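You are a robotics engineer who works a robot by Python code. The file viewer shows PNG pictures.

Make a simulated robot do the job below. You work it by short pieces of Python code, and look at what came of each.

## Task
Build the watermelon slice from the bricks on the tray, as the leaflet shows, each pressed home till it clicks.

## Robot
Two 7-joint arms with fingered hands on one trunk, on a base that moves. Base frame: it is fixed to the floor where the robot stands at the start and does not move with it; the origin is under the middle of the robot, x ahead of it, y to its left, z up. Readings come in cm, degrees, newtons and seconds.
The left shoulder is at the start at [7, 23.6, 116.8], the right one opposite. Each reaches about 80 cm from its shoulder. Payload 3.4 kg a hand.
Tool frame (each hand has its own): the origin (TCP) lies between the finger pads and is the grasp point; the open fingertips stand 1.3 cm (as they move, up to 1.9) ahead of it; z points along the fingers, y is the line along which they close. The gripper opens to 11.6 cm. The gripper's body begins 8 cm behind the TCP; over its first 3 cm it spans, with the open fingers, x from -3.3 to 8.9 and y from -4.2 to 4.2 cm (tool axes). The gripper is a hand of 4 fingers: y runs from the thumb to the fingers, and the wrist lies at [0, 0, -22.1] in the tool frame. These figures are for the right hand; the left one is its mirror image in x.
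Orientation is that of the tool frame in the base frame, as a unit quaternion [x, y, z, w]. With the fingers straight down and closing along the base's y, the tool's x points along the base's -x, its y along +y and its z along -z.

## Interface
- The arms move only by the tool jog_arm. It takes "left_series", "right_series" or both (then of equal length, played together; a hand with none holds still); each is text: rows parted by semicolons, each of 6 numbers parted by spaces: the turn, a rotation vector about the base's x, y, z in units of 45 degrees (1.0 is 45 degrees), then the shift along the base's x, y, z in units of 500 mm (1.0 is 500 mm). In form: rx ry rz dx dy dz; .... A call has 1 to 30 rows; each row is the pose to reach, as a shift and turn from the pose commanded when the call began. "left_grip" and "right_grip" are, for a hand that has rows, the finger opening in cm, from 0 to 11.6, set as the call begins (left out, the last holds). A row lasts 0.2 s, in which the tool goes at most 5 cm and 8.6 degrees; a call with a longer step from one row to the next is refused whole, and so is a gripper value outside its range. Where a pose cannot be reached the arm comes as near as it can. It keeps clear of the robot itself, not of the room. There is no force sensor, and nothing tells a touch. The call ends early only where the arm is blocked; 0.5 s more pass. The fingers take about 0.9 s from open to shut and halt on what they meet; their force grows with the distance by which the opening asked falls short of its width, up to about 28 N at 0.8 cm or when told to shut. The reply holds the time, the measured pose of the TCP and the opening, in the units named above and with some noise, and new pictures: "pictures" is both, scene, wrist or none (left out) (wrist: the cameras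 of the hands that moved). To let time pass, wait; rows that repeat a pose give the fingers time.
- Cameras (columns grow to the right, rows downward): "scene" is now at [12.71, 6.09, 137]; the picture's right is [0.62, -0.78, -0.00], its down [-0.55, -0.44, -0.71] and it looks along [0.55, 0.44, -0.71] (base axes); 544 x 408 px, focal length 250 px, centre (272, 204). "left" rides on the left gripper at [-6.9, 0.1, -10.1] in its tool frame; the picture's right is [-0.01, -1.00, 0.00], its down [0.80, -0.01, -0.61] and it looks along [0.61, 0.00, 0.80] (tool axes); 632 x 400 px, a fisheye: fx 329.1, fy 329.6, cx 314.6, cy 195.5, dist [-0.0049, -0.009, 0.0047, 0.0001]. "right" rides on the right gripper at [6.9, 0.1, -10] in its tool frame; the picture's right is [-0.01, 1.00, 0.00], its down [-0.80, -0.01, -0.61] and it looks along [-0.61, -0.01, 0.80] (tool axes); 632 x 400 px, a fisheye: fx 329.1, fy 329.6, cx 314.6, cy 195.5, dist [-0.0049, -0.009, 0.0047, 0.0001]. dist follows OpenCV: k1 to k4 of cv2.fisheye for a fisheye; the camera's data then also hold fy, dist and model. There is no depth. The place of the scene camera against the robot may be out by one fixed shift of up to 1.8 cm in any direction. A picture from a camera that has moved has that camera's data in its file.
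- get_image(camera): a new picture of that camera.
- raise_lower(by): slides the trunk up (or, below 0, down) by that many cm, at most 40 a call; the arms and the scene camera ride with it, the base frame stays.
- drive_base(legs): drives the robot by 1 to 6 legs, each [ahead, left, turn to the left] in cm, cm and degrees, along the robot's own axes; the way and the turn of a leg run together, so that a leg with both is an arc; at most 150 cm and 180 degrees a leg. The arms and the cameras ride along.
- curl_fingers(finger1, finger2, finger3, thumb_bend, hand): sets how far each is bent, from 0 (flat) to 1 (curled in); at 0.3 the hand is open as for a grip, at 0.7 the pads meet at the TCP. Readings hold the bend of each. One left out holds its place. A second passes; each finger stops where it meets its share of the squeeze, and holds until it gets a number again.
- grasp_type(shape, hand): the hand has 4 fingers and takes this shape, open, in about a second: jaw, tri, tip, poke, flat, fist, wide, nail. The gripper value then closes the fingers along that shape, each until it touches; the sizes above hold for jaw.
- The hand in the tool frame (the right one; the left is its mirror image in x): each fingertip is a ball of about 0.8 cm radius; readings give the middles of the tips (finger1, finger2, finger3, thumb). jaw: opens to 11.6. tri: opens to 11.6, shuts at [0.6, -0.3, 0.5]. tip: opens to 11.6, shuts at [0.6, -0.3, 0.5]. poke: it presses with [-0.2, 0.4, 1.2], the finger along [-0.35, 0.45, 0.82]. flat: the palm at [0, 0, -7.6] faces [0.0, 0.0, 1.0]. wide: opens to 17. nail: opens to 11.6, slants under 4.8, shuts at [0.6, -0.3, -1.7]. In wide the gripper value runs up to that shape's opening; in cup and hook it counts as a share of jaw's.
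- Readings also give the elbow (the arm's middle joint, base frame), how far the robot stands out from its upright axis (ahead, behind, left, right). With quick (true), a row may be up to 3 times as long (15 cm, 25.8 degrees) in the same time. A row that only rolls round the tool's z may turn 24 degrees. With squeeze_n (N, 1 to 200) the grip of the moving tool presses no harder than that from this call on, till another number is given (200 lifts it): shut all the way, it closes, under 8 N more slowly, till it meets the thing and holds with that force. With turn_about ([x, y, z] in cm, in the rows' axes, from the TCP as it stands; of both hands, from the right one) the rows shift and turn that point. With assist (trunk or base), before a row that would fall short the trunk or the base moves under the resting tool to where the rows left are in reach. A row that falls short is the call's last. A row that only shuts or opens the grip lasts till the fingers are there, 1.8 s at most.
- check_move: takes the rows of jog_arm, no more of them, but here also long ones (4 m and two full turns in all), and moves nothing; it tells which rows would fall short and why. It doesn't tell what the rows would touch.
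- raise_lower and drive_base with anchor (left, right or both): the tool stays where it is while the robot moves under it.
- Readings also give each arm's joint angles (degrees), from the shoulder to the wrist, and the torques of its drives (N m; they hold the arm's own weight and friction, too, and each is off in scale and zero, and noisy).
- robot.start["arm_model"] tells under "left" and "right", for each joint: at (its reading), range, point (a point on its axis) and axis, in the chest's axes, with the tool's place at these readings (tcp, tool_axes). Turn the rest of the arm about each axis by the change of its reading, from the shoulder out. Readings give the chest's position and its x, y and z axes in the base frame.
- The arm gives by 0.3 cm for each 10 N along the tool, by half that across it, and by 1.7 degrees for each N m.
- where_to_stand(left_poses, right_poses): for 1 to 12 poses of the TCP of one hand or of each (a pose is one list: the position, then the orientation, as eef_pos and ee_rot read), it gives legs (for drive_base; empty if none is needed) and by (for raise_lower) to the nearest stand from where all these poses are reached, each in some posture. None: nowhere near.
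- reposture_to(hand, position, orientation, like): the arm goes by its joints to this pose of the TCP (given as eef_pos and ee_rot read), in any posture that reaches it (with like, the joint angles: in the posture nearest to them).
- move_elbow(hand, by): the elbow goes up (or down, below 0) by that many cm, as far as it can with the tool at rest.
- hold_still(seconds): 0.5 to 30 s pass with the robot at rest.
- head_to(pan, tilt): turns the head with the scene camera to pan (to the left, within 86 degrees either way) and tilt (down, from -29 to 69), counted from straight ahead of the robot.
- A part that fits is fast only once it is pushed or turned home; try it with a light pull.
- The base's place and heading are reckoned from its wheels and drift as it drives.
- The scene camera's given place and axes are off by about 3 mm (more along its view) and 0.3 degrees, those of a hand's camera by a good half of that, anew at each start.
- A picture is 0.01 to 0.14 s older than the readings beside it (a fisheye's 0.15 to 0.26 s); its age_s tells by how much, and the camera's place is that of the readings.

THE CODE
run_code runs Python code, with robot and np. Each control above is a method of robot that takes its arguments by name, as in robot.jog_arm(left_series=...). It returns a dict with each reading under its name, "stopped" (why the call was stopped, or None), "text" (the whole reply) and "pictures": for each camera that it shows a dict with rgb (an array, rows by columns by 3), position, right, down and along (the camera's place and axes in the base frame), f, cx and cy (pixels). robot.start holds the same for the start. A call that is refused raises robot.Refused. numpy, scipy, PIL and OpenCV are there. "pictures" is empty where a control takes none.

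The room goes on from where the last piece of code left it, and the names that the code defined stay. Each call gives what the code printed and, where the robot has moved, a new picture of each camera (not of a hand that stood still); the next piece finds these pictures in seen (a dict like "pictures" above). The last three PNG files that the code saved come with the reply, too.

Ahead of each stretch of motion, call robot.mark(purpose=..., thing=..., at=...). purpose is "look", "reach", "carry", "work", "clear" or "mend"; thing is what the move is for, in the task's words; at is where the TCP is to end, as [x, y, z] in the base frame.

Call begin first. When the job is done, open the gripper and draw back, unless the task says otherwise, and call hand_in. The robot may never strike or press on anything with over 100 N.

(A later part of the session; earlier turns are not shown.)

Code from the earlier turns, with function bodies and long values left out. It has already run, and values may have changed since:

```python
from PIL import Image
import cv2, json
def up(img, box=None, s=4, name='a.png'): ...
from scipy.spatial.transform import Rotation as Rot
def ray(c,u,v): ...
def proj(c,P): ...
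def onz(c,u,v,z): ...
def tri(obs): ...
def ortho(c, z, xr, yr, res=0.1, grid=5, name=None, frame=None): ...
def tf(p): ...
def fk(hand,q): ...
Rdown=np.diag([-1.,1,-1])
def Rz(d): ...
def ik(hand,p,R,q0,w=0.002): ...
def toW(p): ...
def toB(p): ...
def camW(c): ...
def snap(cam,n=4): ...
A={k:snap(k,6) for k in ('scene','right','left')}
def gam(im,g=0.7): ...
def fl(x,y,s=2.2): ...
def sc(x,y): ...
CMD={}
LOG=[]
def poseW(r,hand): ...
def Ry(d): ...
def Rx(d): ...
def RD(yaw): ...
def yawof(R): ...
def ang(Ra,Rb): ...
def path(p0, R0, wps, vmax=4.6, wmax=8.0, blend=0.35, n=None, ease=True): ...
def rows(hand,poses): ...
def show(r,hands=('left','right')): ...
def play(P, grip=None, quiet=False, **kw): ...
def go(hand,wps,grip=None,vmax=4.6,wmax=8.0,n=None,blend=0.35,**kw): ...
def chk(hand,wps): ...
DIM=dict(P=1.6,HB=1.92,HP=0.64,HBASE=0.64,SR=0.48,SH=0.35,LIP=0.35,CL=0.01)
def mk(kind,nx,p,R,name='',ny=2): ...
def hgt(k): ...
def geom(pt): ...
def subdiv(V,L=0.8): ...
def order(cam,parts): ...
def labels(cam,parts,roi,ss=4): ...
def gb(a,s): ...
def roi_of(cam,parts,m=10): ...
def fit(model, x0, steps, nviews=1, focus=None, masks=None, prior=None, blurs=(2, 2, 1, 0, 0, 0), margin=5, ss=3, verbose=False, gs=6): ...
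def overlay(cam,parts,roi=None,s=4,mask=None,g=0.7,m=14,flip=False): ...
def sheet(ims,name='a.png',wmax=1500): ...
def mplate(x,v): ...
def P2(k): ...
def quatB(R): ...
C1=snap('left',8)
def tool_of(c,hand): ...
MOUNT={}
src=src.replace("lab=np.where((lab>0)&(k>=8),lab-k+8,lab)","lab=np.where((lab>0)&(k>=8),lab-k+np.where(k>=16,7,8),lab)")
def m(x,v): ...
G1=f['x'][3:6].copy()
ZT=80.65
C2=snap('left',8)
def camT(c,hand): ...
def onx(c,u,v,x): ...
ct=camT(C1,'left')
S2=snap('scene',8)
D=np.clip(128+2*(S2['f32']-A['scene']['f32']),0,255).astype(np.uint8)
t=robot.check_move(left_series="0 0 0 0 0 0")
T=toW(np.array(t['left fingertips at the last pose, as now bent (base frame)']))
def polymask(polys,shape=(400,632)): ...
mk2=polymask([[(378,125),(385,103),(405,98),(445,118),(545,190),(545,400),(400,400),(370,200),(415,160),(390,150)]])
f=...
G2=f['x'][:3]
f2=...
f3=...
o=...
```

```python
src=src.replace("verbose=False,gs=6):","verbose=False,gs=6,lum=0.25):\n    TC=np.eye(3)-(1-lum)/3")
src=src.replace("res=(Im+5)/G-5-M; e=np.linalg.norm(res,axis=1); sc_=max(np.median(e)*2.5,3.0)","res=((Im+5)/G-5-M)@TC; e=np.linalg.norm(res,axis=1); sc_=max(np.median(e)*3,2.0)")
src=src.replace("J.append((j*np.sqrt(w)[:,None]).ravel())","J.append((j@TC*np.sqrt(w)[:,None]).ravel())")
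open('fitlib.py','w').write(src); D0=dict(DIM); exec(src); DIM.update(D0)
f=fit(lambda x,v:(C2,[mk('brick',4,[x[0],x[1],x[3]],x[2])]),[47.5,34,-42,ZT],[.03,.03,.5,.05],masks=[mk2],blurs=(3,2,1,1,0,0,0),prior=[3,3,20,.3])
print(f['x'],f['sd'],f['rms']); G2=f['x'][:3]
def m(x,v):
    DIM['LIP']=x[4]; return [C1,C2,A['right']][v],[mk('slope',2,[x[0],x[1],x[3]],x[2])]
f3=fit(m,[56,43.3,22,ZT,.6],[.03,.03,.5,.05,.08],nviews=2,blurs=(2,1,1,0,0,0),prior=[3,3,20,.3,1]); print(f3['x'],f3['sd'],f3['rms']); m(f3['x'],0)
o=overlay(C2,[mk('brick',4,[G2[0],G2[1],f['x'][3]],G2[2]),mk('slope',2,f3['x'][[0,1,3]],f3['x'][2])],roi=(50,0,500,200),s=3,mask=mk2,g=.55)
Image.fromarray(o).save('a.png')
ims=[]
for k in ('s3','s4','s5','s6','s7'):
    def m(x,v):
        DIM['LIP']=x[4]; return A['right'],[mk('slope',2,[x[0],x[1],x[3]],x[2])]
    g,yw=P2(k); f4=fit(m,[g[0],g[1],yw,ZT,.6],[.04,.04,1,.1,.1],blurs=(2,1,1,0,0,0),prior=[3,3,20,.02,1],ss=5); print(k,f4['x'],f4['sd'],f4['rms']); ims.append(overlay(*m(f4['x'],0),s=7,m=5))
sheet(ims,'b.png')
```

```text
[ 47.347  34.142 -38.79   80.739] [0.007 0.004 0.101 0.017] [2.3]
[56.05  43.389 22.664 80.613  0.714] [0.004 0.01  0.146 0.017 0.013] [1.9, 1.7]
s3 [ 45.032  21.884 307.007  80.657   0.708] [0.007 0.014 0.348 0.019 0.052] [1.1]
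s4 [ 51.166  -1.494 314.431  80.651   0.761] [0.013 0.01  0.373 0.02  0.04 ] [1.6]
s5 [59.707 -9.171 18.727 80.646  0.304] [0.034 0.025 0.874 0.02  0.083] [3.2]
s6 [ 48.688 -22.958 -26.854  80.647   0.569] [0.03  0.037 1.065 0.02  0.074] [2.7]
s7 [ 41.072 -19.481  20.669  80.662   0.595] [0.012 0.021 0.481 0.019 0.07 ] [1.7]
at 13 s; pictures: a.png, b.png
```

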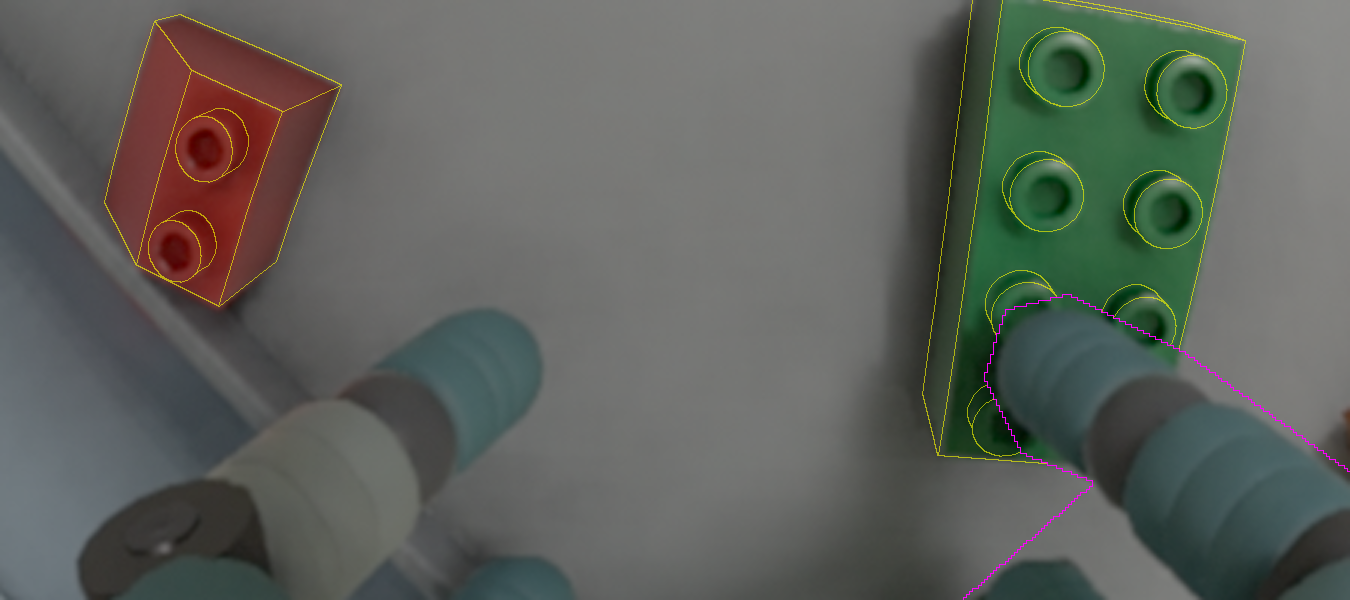

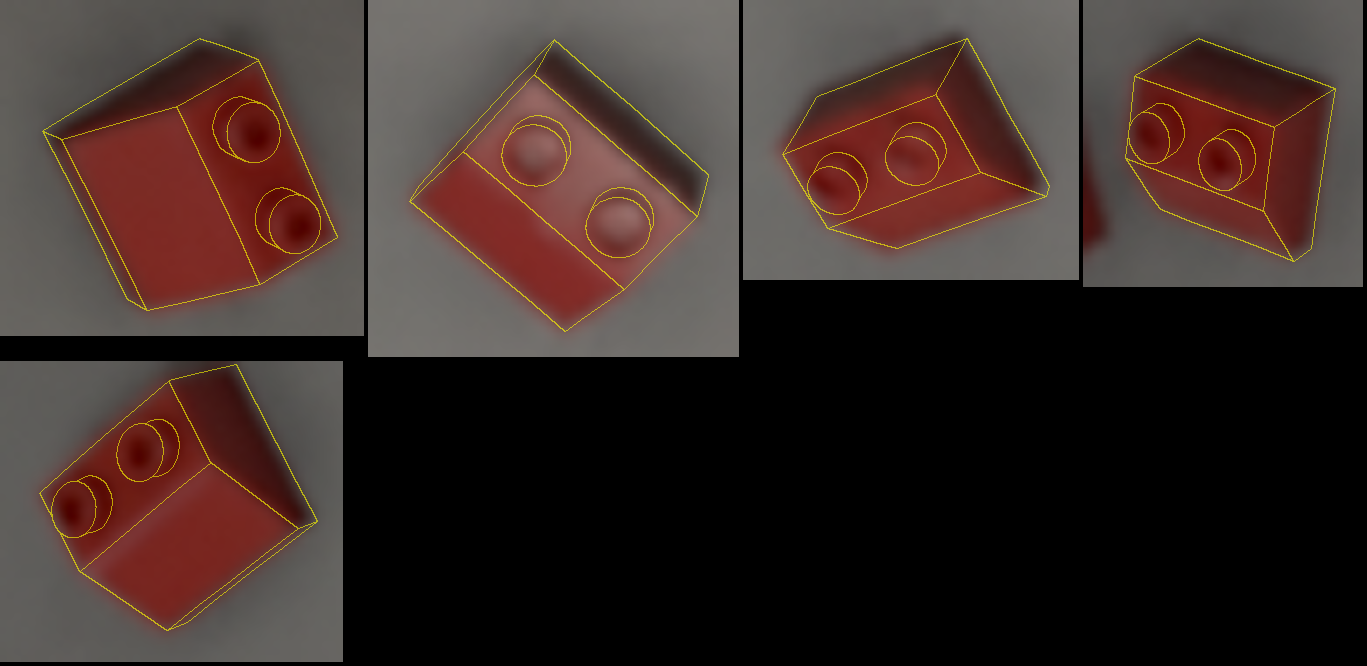

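```python
DIM['LIP']=.7
robot.mark(purpose="mend",thing="green 2x4 brick",at=toB(np.r_[G2[:2],82.6]).tolist())
p0=CMD['left'][0]; R=RD(G2[2])
r=go('left',[(p0+[0,-.3,1.3],CMD['left'][1]),(np.r_[G2[:2],85.9],R),(np.r_[G2[:2],82.6],R)],vmax=1.6,blend=.25)
print(r['left_fingertips'])
C3=snap('left',6)
MK_JAW_OPEN=polymask([[(236,125),(225,98),(195,100),(70,175),(70,400),(230,400),(246,200),(235,180),(200,170)],[(378,125),(385,100),(405,96),(445,116),(545,190),(545,400),(400,400),(372,200),(385,182),(415,165),(390,150)]])
f=fit(lambda x,v:(camT(C3,'left'),[mk('brick',4,x[:3],Rdown@Rz(x[3]))]),[0,0,1.95,0],[.03,.03,.05,.5],masks=[MK_JAW_OPEN],blurs=(3,2,1,0,0),prior=[3,3,.3,20]); print(f['x'],f['rms'])
Image.fromarray(overlay(camT(C3,'left'),[mk('brick',4,f['x'][:3],Rdown@Rz(f['x'][3]))],roi=(150,30,480,300),s=4,mask=MK_JAW_OPEN)).save('a.png')
```

```text
left t 15.2 pos [47.106 33.787 83.33 ] cmd [47.347 34.142 82.6  ] yaw -39.1 rot err [-1.174  0.23  -0.27 ] w 4.78 q [58.8, 63.4, -70.9, 94.7, -103.1, 81.8, -99.3]
  > left joints allow a turn about the tool's z of: [70.0, -270.0]
[[-1.89, 2.93, 0.34], [1.87, 2.88, 0.4], [1.89, -3.05, 0.45], [-1.75, -3.33, 0.46]]
[0.065 0.037 2.132 1.26 ] [2.6]
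at 15 s; pictures: scene, left, a.png
```

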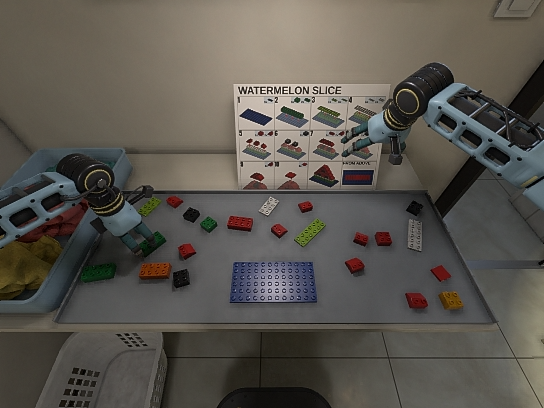

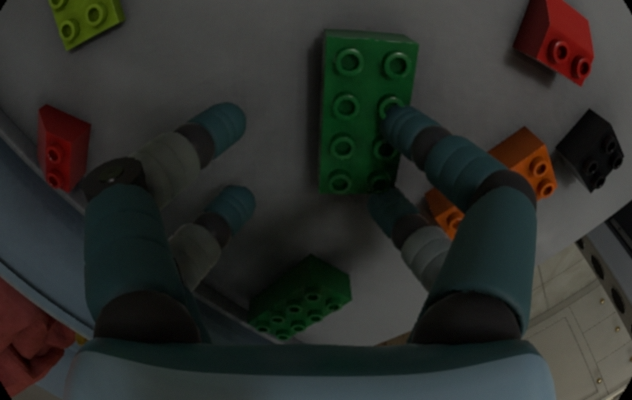

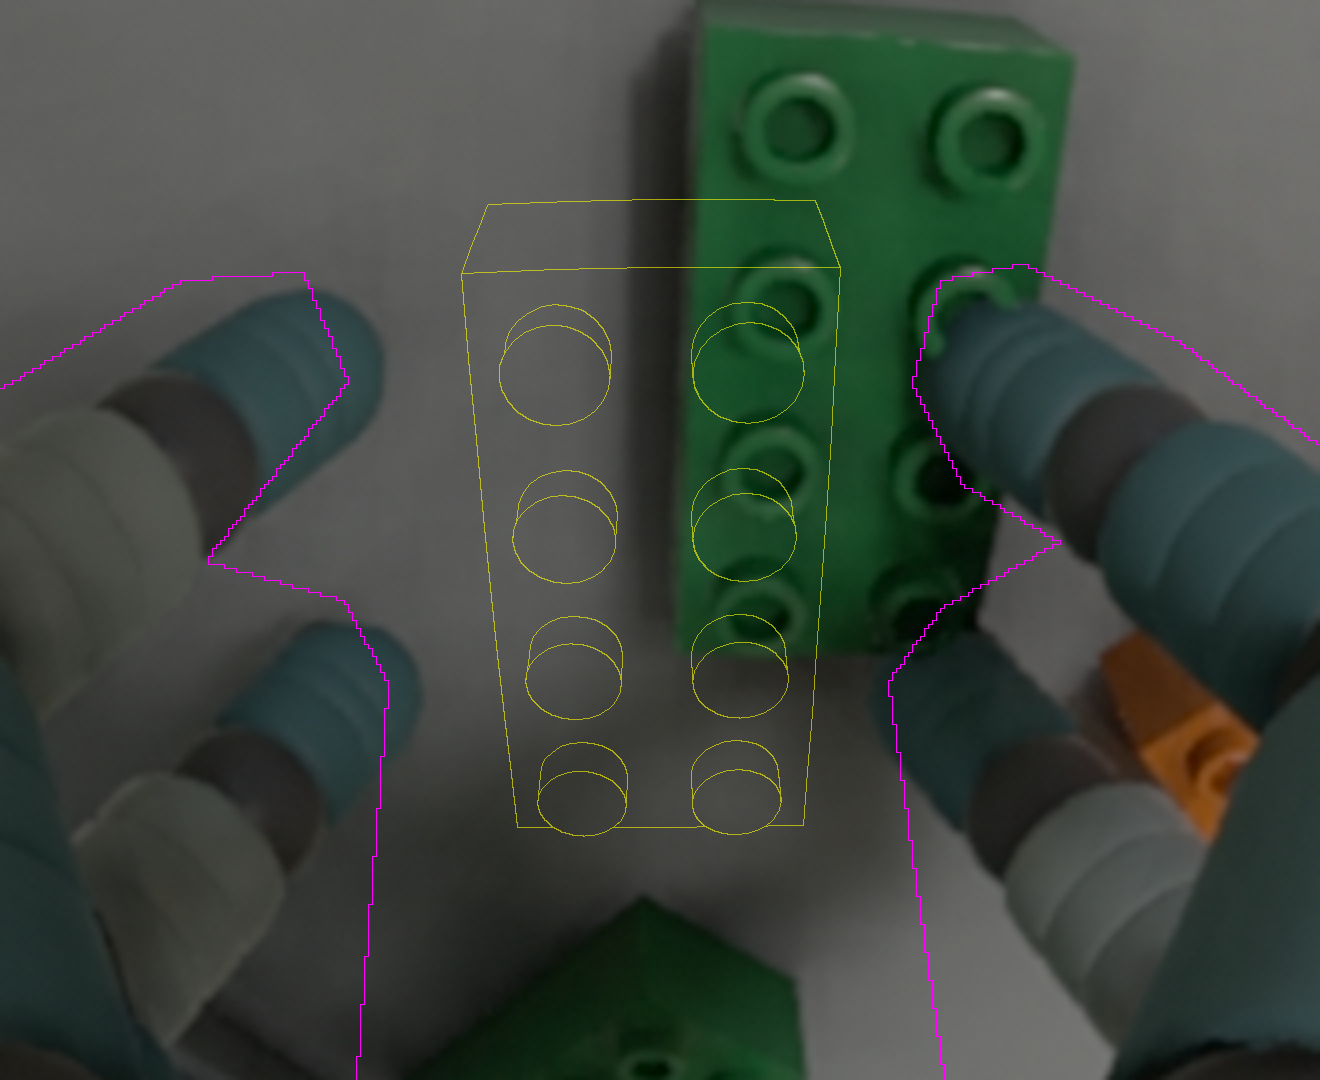

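```python
MK_JAW_OPEN=polymask([[(250,125),(240,100),(215,97),(70,175),(70,400),(230,400),(260,200),(245,180),(210,170)],[(376,125),(383,100),(405,96),(445,116),(545,190),(545,400),(400,400),(364,200),(380,182),(410,165),(390,150)]])
f=fit(lambda x,v:(C3,[mk('brick',4,[x[0],x[1],x[3]],x[2])]),[47.3,31.6,-41,ZT],[.03,.03,.5,.05],masks=[MK_JAW_OPEN],blurs=(5,4,3,2,1,1,0,0,0),prior=[3,3,20,.3]); print(f['x'],f['rms'])
print(LOG[-1]['chest position'],LOG[-1]['left_joint torques'],LOG[-1]['left_bend'])
r=go('left',[(np.r_[CMD['left'][0][:2],86.2],CMD['left'][1])],vmax=2)
C4=snap('left',6)
f=fit(lambda x,v:(C4,[mk('brick',4,[x[0],x[1],x[3]],x[2])]),f['x'],[.03,.03,.5,.05],masks=[MK_JAW_OPEN],blurs=(5,4,3,2,1,1,0,0,0),prior=[3,3,20,.3]); print(f['x'],f['rms'])
print(r['left_fingertips'],tool_of(C4,'left')[0])
Image.fromarray(overlay(C4,[mk('brick',4,f['x'][[0,1,3]],f['x'][2])],roi=(150,0,480,270),s=4,mask=MK_JAW_OPEN)).save('a.png')
```

```text
[ 47.419  31.146 -40.438  80.583] [2.6]
[16.03, 33.15, 116.98] [5.89, 2.48, 1.93, -1.6, -1.55, -1.24, 0.37] [0.55, 0.55, 0.54, 0.52]
left t 16.4 pos [47.328 34.106 86.25 ] cmd [47.347 34.142 86.2  ] yaw -38.9 rot err [ 0.     0.    -0.157] w 4.52 q [61.3, 64.9, -69.4, 97.8, -102.6, 85.8, -97.6]
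  > left joints allow a turn about the tool's z of: [70.0, -270.0]
[ 47.579  31.349 -35.531  80.353] [2.5]
[[-1.9, 3.13, 0.55], [1.99, 3.11, 0.53], [1.93, -3.05, 0.4], [-1.82, -3.13, 0.45]] [47.275 33.919 86.166]
at 16 s; pictures: scene, left, a.png
```

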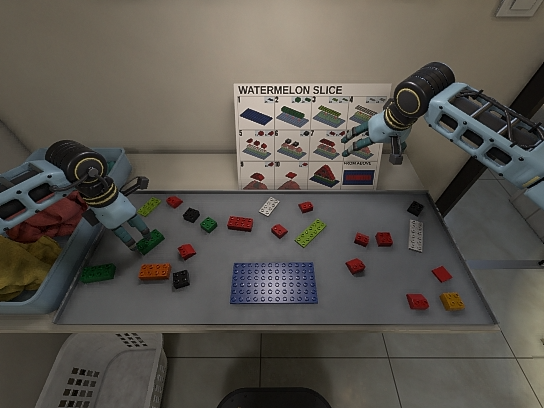

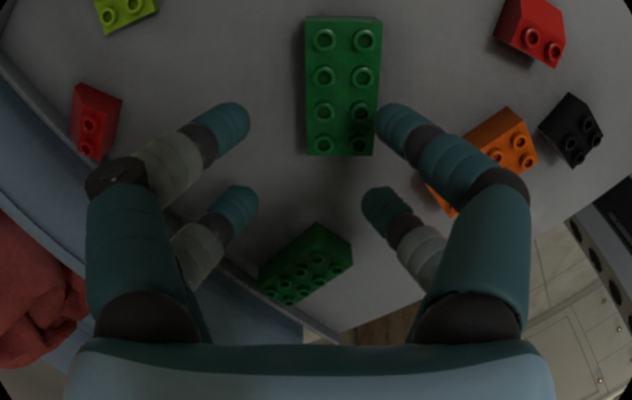

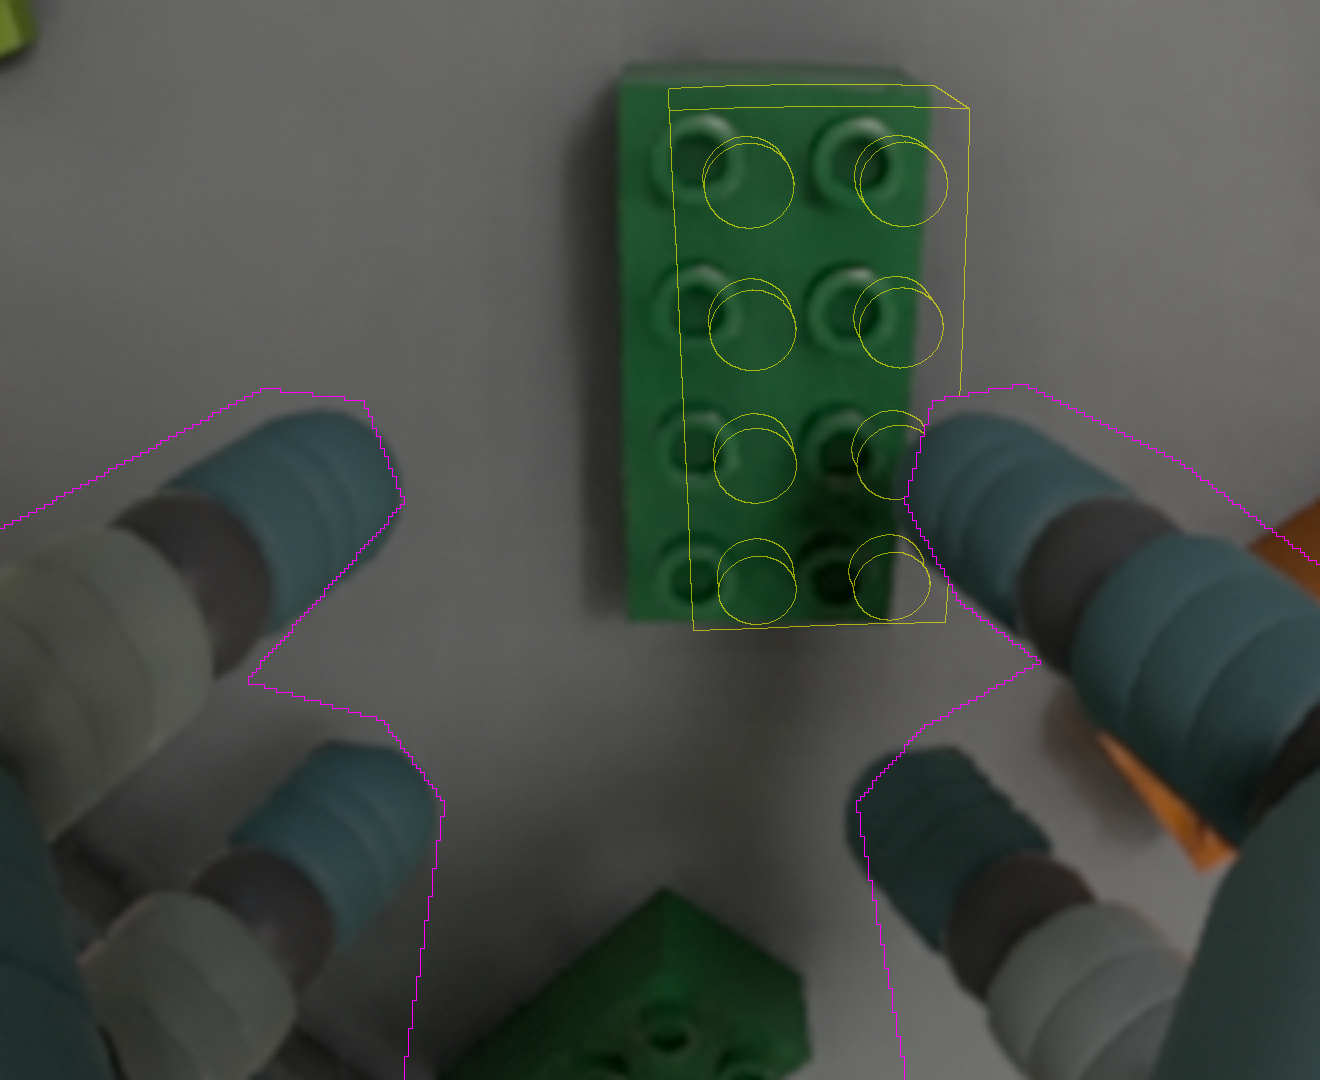

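```python
src=src.replace("G=np.clip(sm(Im+5)/SM,0.3,3)","SI=sm(Im+5); G=np.clip(SI/SM if extra<0.75 else np.repeat(SI.sum(1,keepdims=True)/SM.sum(1,keepdims=True),3,1),0.3,3)")
src=src.replace("sc_=max(np.median(e)*3,2.0)","sc_=max(np.median(e)*3,2.0)*(1+2*extra)")
src=src.replace("j=j-(M+5)*sm(j)/SM;","j=j-(M+5)*(sm(j)/SM if extra<0.75 else sm(j).sum(1,keepdims=True)/SM.sum(1,keepdims=True));")
open('fitlib.py','w').write(src); D0=dict(DIM); exec(src); DIM.update(D0)
for c in (C3,C4):
    f=fit(lambda x,v:(c,[mk('brick',4,[x[0],x[1],x[3]],x[2])]),[47.4,31.15,-40,ZT],[.03,.03,.5,.05],masks=[MK_JAW_OPEN],blurs=(5,4,3,2,1,1,0,0,0),prior=[3,3,20,.3],verbose=c is C4); print(f['x'],f['rms'])
Image.fromarray(overlay(C4,[mk('brick',4,f['x'][[0,1,3]],f['x'][2])],roi=(150,0,480,270),s=4,mask=MK_JAW_OPEN)).save('a.png')
```

```text
[ 47.416  31.132 -40.413  80.584] [2.6]
5 [ 47.625  31.211 -40.182  80.497] [5.9]
4 [ 47.846  31.369 -41.087  80.484] [5.6]
3 [ 47.951  31.564 -41.176  80.353] [4.8]
2 [ 48.041  31.687 -40.671  80.359] [3.8]
1 [ 48.147  31.727 -38.887  80.592] [3.4]
1 [ 48.231  31.7   -38.381  80.742] [2.3]
0 [ 48.222  31.675 -38.192  80.769] [2.2]
0 [ 48.223  31.668 -38.131  80.775] [2.2]
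0 [ 48.222  31.666 -38.101  80.769] [2.2]
[ 48.222  31.666 -38.101  80.769] [2.2]
at 16 s; pictures: a.png
```

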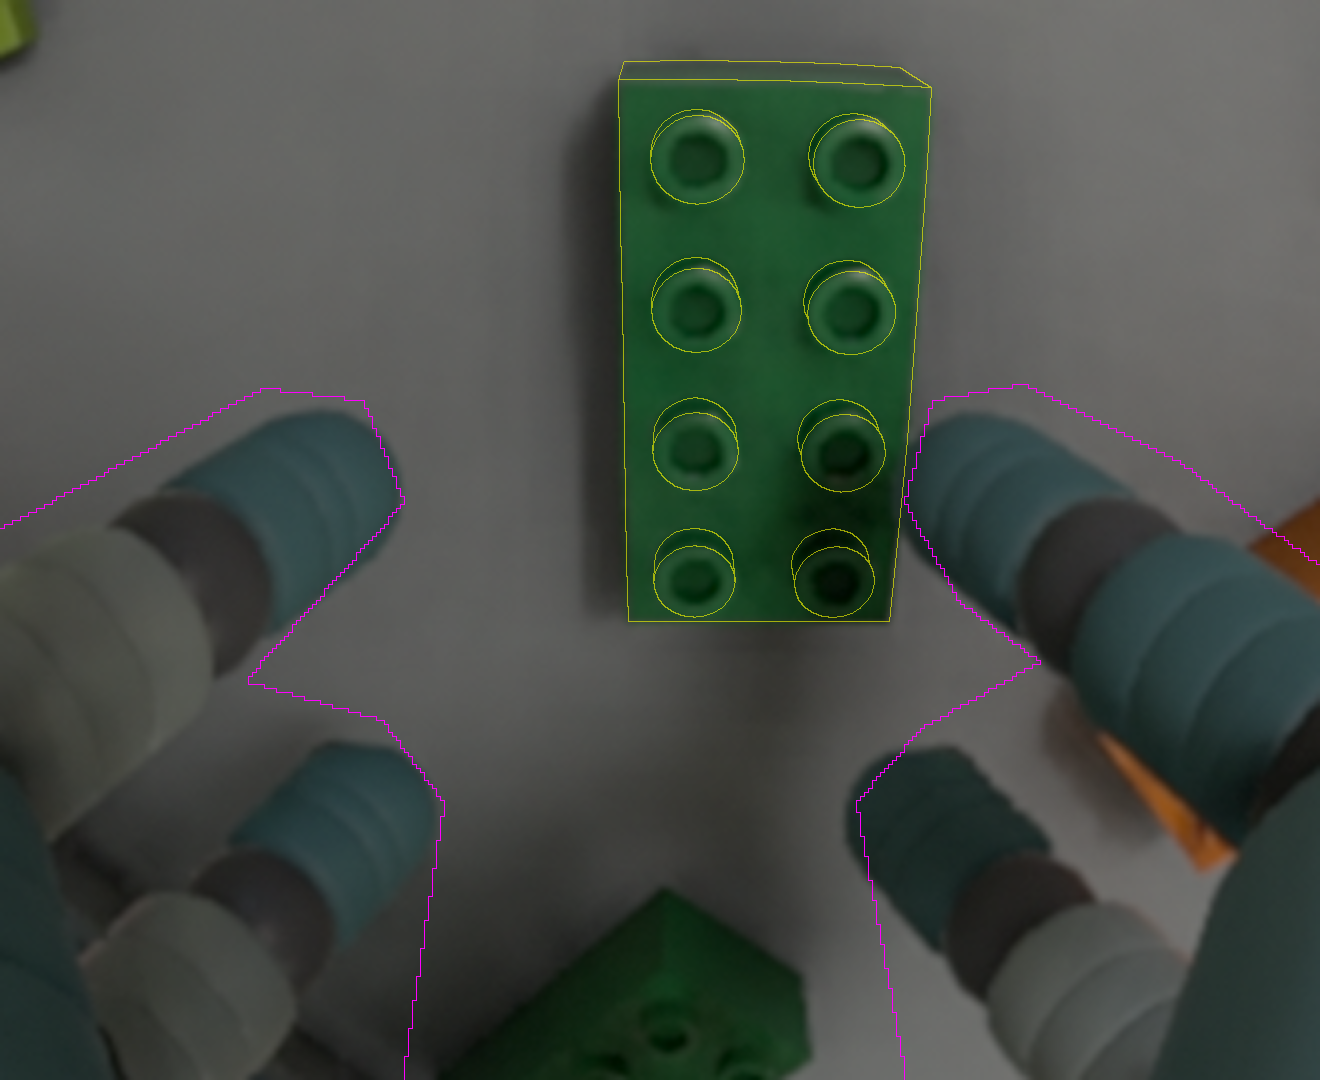

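```python
G2=f['x'][:3]; R=RD(G2[2])
robot.mark(purpose="reach",thing="green 2x4 brick",at=toB(np.r_[G2[:2],82.6]).tolist())
r=go('left',[(np.r_[G2[:2],86.0],R),(np.r_[G2[:2],85.0],R)],vmax=1.6,blend=.25)
C5=snap('left',6)
f=fit(lambda x,v:(C5,[mk('brick',4,[x[0],x[1],x[3]],x[2])]),f['x'],[.03,.03,.5,.05],masks=[MK_JAW_OPEN],blurs=(3,2,1,1,1,0,0,0),prior=[3,3,20,.3]); print(f['x'],f['rms'],tool_of(C5,'left')[0])
Image.fromarray(overlay(C5,[mk('brick',4,f['x'][[0,1,3]],f['x'][2])],roi=(150,0,480,270),s=3,mask=MK_JAW_OPEN)).save('a.png')
```

```text
left t 17.7 pos [48.197 31.692 85.08 ] cmd [48.222 31.666 85.   ] yaw -38.2 rot err [-0.102  0.053 -0.129] w 4.53 q [63.8, 60.8, -73.5, 96.2, -103.2, 84.6, -94.2]
  > left joints allow a turn about the tool's z of: [70.0, -270.0]
[ 48.203  31.919 -38.075  80.453] [1.5] [48.199 31.662 84.906]
at 18 s; pictures: scene, left, a.png
```

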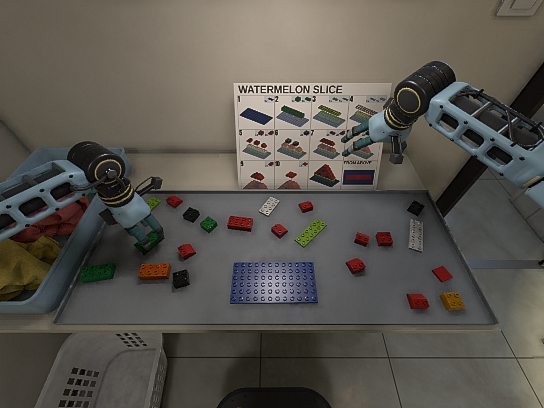

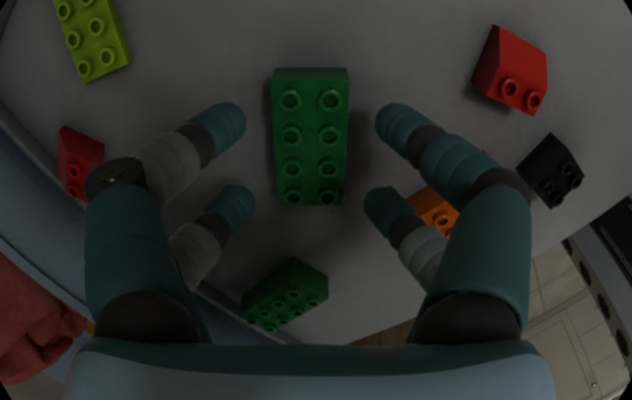

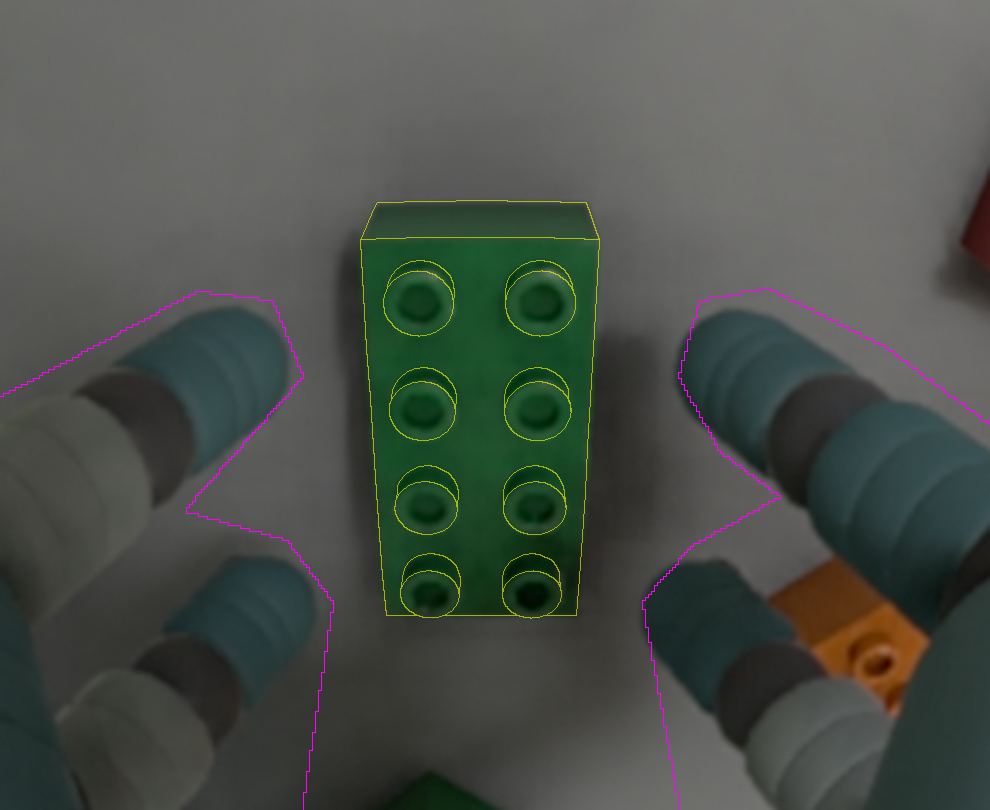

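```python
def camC(c,hand,pose=None):
    p,R=pose or CMD[hand]; c=dict(c); Rt,pt=MOUNT[hand]; c['position']=p+R@pt; c['right'],c['down'],c['along']=(R@Rt).T; c['tool']=(p.copy(),R.copy()); return c
def shot(hand,n=6): return camC(snap(hand,n),hand)
def grip(hand,w,**kw): return play({hand:[CMD[hand]]},{hand:w},**kw)
p=np.r_[48.22,31.8,82.6]
r=go('left',[(p,R)],vmax=1.2)
r=grip('left',0); print(r['left_fingertips'])
C6=shot('left')
up(gam(C6['f32']),(170,40,460,290),4,'a.png')
```

```text
left t 19.0 pos [48.117 31.842 82.53 ] cmd [48.22 31.8  82.6 ] yaw -38.4 rot err [-0.049  0.155 -0.263] w 4.53 q [61.6, 60.0, -74.5, 94.5, -104.7, 81.7, -94.7]
  > left joints allow a turn about the tool's z of: [70.0, -270.0]
left t 20.5 pos [48.197 31.797 82.92 ] cmd [48.22 31.8  82.6 ] yaw -38.3 rot err [ 0.102 -0.053 -0.15 ] w 1.93 q [61.8, 60.0, -74.4, 94.5, -104.6, 81.9, -94.7]
  > left joints allow a turn about the tool's z of: [70.0, -270.0]
[[-1.87, 2.22, 0.56], [1.87, 1.96, 0.55], [1.82, -2.04, 0.51], [-1.92, -1.94, 0.53]]
at 20 s; pictures: scene, left, a.png
```

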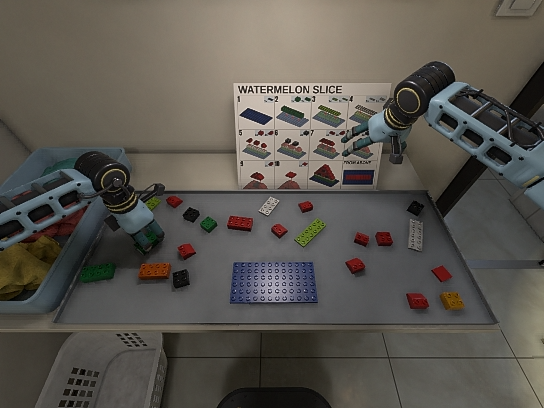

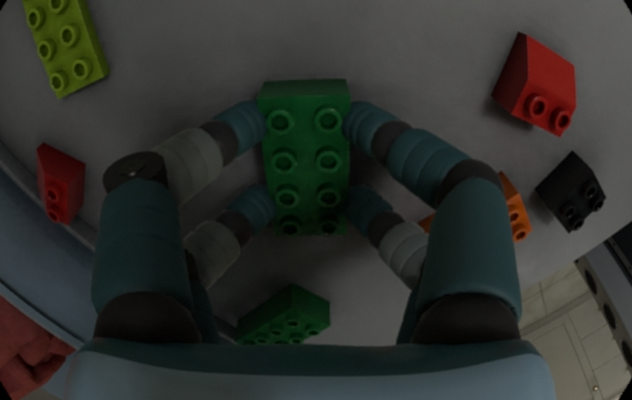

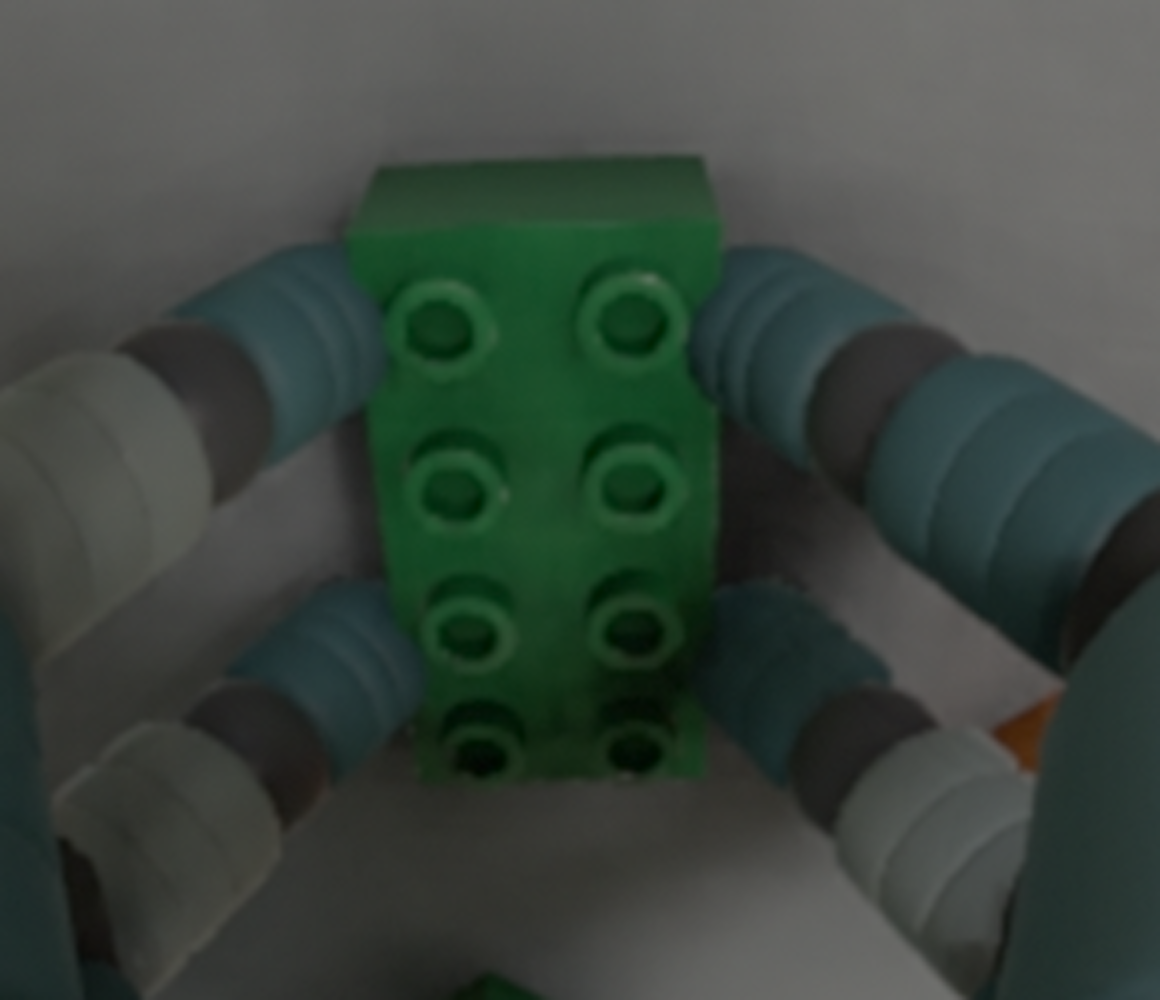

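```python
MK_JAW=polymask([[(271,125),(262,98),(240,97),(95,160),(80,400),(230,400),(279,215),(272,183),(255,181),(222,185),(262,150)],[(338,125),(347,98),(372,97),(520,170),(545,400),(400,400),(340,212),(348,183),(368,181),(395,195),(348,152)]])
def RB(a): return Rdown@Rot.from_rotvec(np.radians(a)).as_matrix()
ct=camT(C6,'left')
mh=lambda x,v:(ct,[mk('brick',4,x[:3],RB(x[3:6]))])
f=fit(mh,[0,0,2.0,0,0,0],[.03,.03,.05,.7,.7,.5],masks=[MK_JAW],blurs=(3,2,1,1,1,0,0,0),prior=[3,3,1,10,10,20]); print(f['x'],f['sd'],f['rms'])
Image.fromarray(overlay(*mh(f['x'],0),roi=(200,50,420,260),s=5,mask=MK_JAW)).save('a.png')
print(LOG[-1]['text']); print(LOG[-2]['left_joint torques'])
t=robot.check_move(left_series="0 0 0 0 0 0"); T=toW(np.array(t['left fingertips at the last pose, as now bent (base frame)'])); print(T, (T-CMD['left'][0])@CMD['left'][1])
```

```text
[0.08  0.319 2.265 0.516 0.365 2.067] [0.011 0.01  0.013 0.239 0.132 0.085] [1.7]
time_s: 20.5
left_eef_pos: [53.07, 77.52, 82.92]
left_ee_rot: [0.186, 0.982, 0.001, 0.0]
left_gripper_width: 1.93
left_shape: jaw
left_bend: [0.61, 0.62, 0.62, 0.64]
left_fingertips: [[-1.87, 2.22, 0.56], [1.87, 1.96, 0.55], [1.82, -2.04, 0.51], [-1.92, -1.94, 0.53]]
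left_joint angles: [61.8, 60.0, -74.4, 94.5, -104.6, 81.9, -94.7]
left_joint torques: [8.39, 2.69, 3.97, -0.01, -0.1, -0.08, 0.08]
left_elbow: [23.29, 83.39, 110.09]
right_eef_pos: [86.81, 28.89, 97.48]
right_ee_rot: [-0.142, 0.958, 0.034, 0.247]
right_gripper_width: 11.58
right_shape: jaw
right_bend: [0.3, 0.3, 0.3, 0.3]
right_fingertips: [[1.92, 6.64, 0.53], [-1.94, 6.6, 0.47], [-1.91, -6.6, 0.5], [1.87, -6.66, 0.51]]
right_joint angles: [78.3, 41.3, -72.0, 78.3, 62.3, -74.4, -54.0]
right_joint torques: [13.76, 0.02, 5.97, 1.51, -0.29, 0.48, -0.01]
right_elbow: [55.25, 3.48, 113.31]
left joints allow a turn about the tool's z of: [70.0, -270.0]
trunk travel left (down, up): [-67.5, 26.5]
robot x, y, heading: [16.11, 33.15, 16.8]
stands out: [69.4, 26.3, 52.8, 46.9]
chest position: [16.23, 33.19, 116.9]
chest axes: [[0.9572, 0.2893, -0.002], [-0.2893, 0.9572, 0.0003], [0.002, 0.0003, 1.0]]
head pan, tilt: [0.0, 49.9]
[10.75, 3.13, 5.98, 0.31, 0.01, -0.21, 0.11]
[[51.114 32.357 82.1  ]
 [47.919 34.576 82.1  ]
 [45.509 31.438 82.   ]
 [48.58  29.153 82.1  ]] [[-1.933  2.224  0.5  ]
 [ 1.95   1.998  0.5  ]
 [ 1.91  -1.957  0.6  ]
 [-1.916 -1.861  0.5  ]]
at 20 s; pictures: scene, a.png
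```

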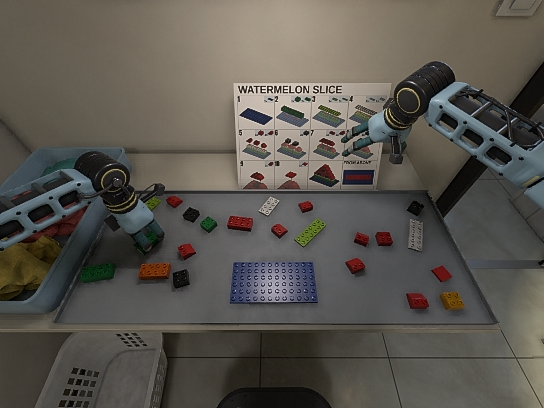

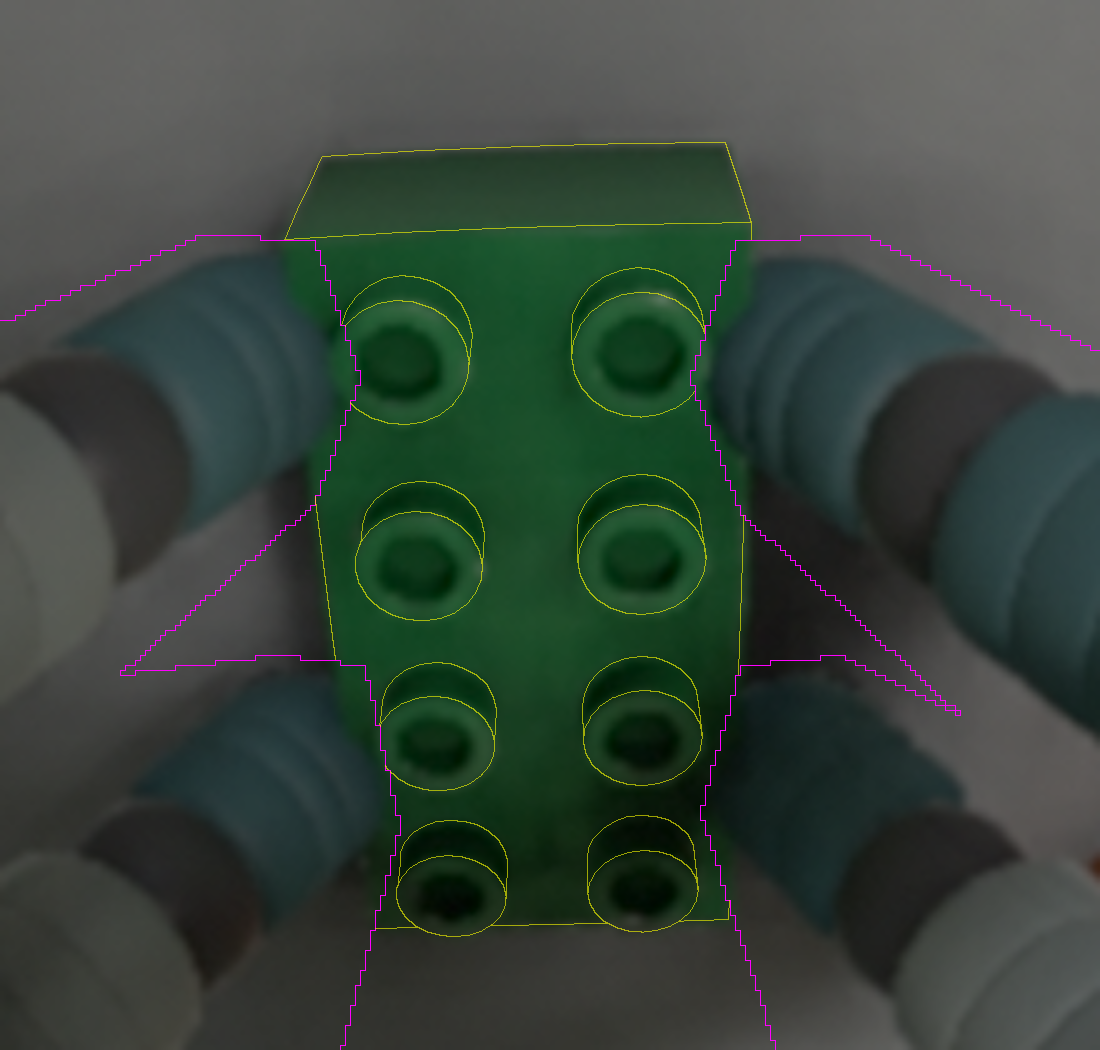

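```python
robot.mark(purpose="carry",thing="green 2x4 brick",at=toB([37.9,-4.5,83.5]).tolist())
r=go('left',[(CMD['left'][0]+[0,0,3.5],R)],vmax=1.2); print(r['left_fingertips'],r['left_joint torques'])
C7=shot('left'); ct=camT(C7,'left')
f=fit(mh,f['x'],[.03,.03,.05,.7,.7,.5],masks=[MK_JAW],blurs=(3,2,1,1,1,0,0,0),prior=[3,3,1,10,10,20]); print(f['x'],f['sd'],f['rms'])
Image.fromarray(overlay(*mh(f['x'],0),roi=(200,50,420,260),s=4,mask=MK_JAW)).save('a.png')
```

```text
left t 21.8 pos [48.237 31.858 86.01 ] cmd [48.22 31.8  86.1 ] yaw -38.3 rot err [ 0.102 -0.053 -0.15 ] w 2.08 q [64.4, 61.4, -72.6, 97.0, -102.6, 86.0, -94.2]
  > left joints allow a turn about the tool's z of: [70.0, -270.0]
[[-1.89, 1.95, 0.42], [1.84, 1.79, 0.52], [1.91, -1.55, 0.44], [-1.87, -1.42, 0.4]] [11.71, 2.19, 6.31, 0.32, 0.11, -0.07, 0.09]
[ 0.059  0.348  2.137 -0.048  0.115  0.766] [0.008 0.009 0.011 0.211 0.109 0.084] [2.0]
at 22 s; pictures: scene, left, a.png
```

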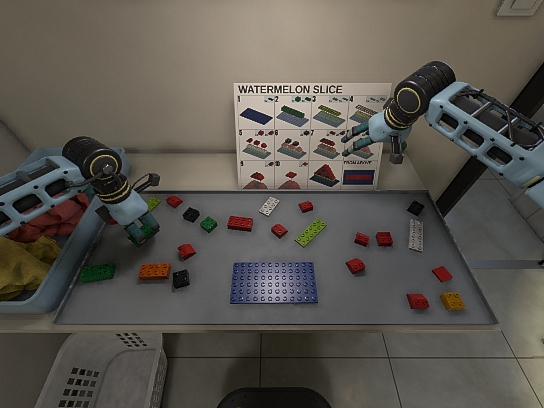

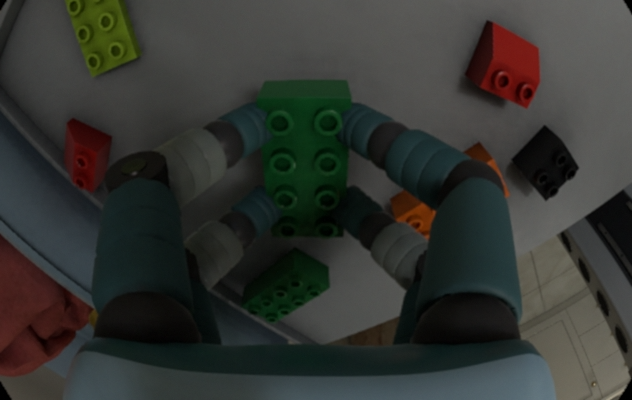

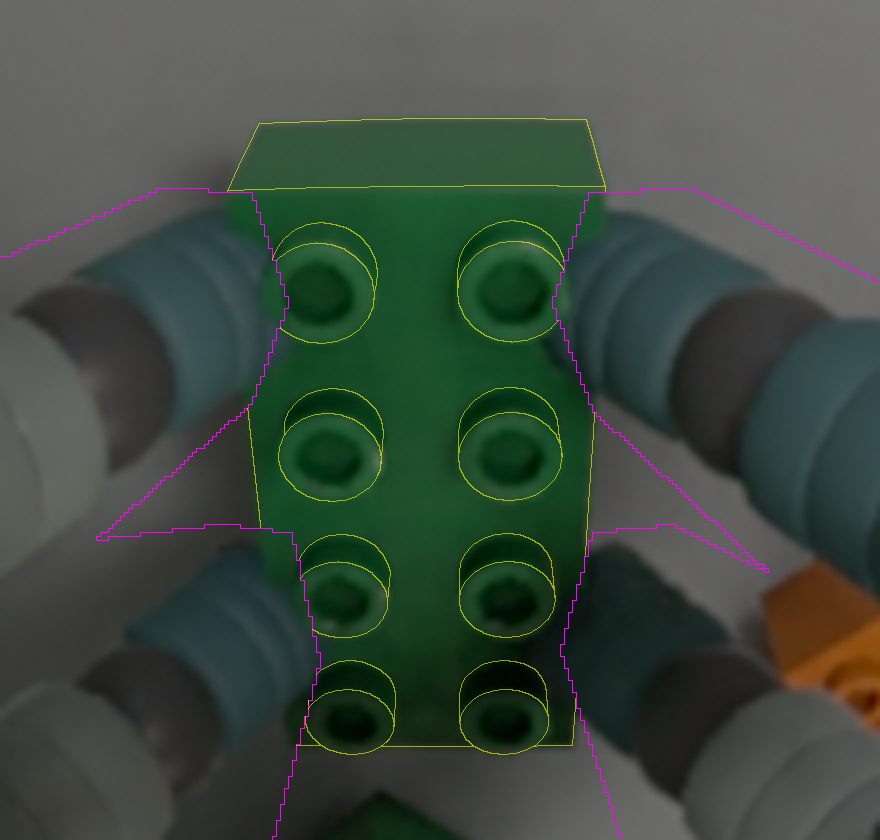

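```python
INH=f['x'].copy()
PL=np.array([37.85,0.28,81.2,90.45])   # x, y, top, yaw
def slot(s,h,flip=False,PLx=None):
    P=PL if PLx is None else PLx; R=Rz(P[3]); return np.array([P[0],P[1],P[2]+h])+R[:,0]*s, Rz(P[3]+(180 if flip else 0))
def toolfor(Pt,Rt,inh,level=False):
    Rh=RB(inh[3:6]); R=Rt@Rh.T
    if level: R=RD(yawof(R))
    return Pt-R@inh[:3],R
Pt,Rt=slot(4.8,0,True); p,R=toolfor(Pt,Rt,INH,True); print(p,yawof(R))
robot.mark(purpose="carry",thing="green 2x4 brick",at=toB(p).tolist())
r=go('left',[(CMD['left'][0]+[-1,-3,2],Rz(-6)@CMD['left'][1]),(p+[0.5,2,4.5],R),(p+[0,0,2.0],R)],vmax=4)
print(r['left_fingertips'])
C8=shot('left')
up(gam(C8['f32']),None,2.4,'a.png')
```

```text
[37.464  5.023 83.337] -90.3160127363346
left t 24.6 pos [37.515  4.927 85.33 ] cmd [37.464  5.023 85.337] yaw -90.2 rot err [-0.092 -0.068  0.097] w 2.09 q [65.7, 29.2, -82.9, 112.8, -111.6, 93.3, -98.7]
  > left joints allow a turn about the tool's z of: [70.0, -280.0]
[[-1.89, 1.95, 0.42], [1.84, 1.79, 0.52], [1.91, -1.55, 0.44], [-1.96, -1.49, 0.25]]
at 25 s; pictures: scene, left, a.png
```

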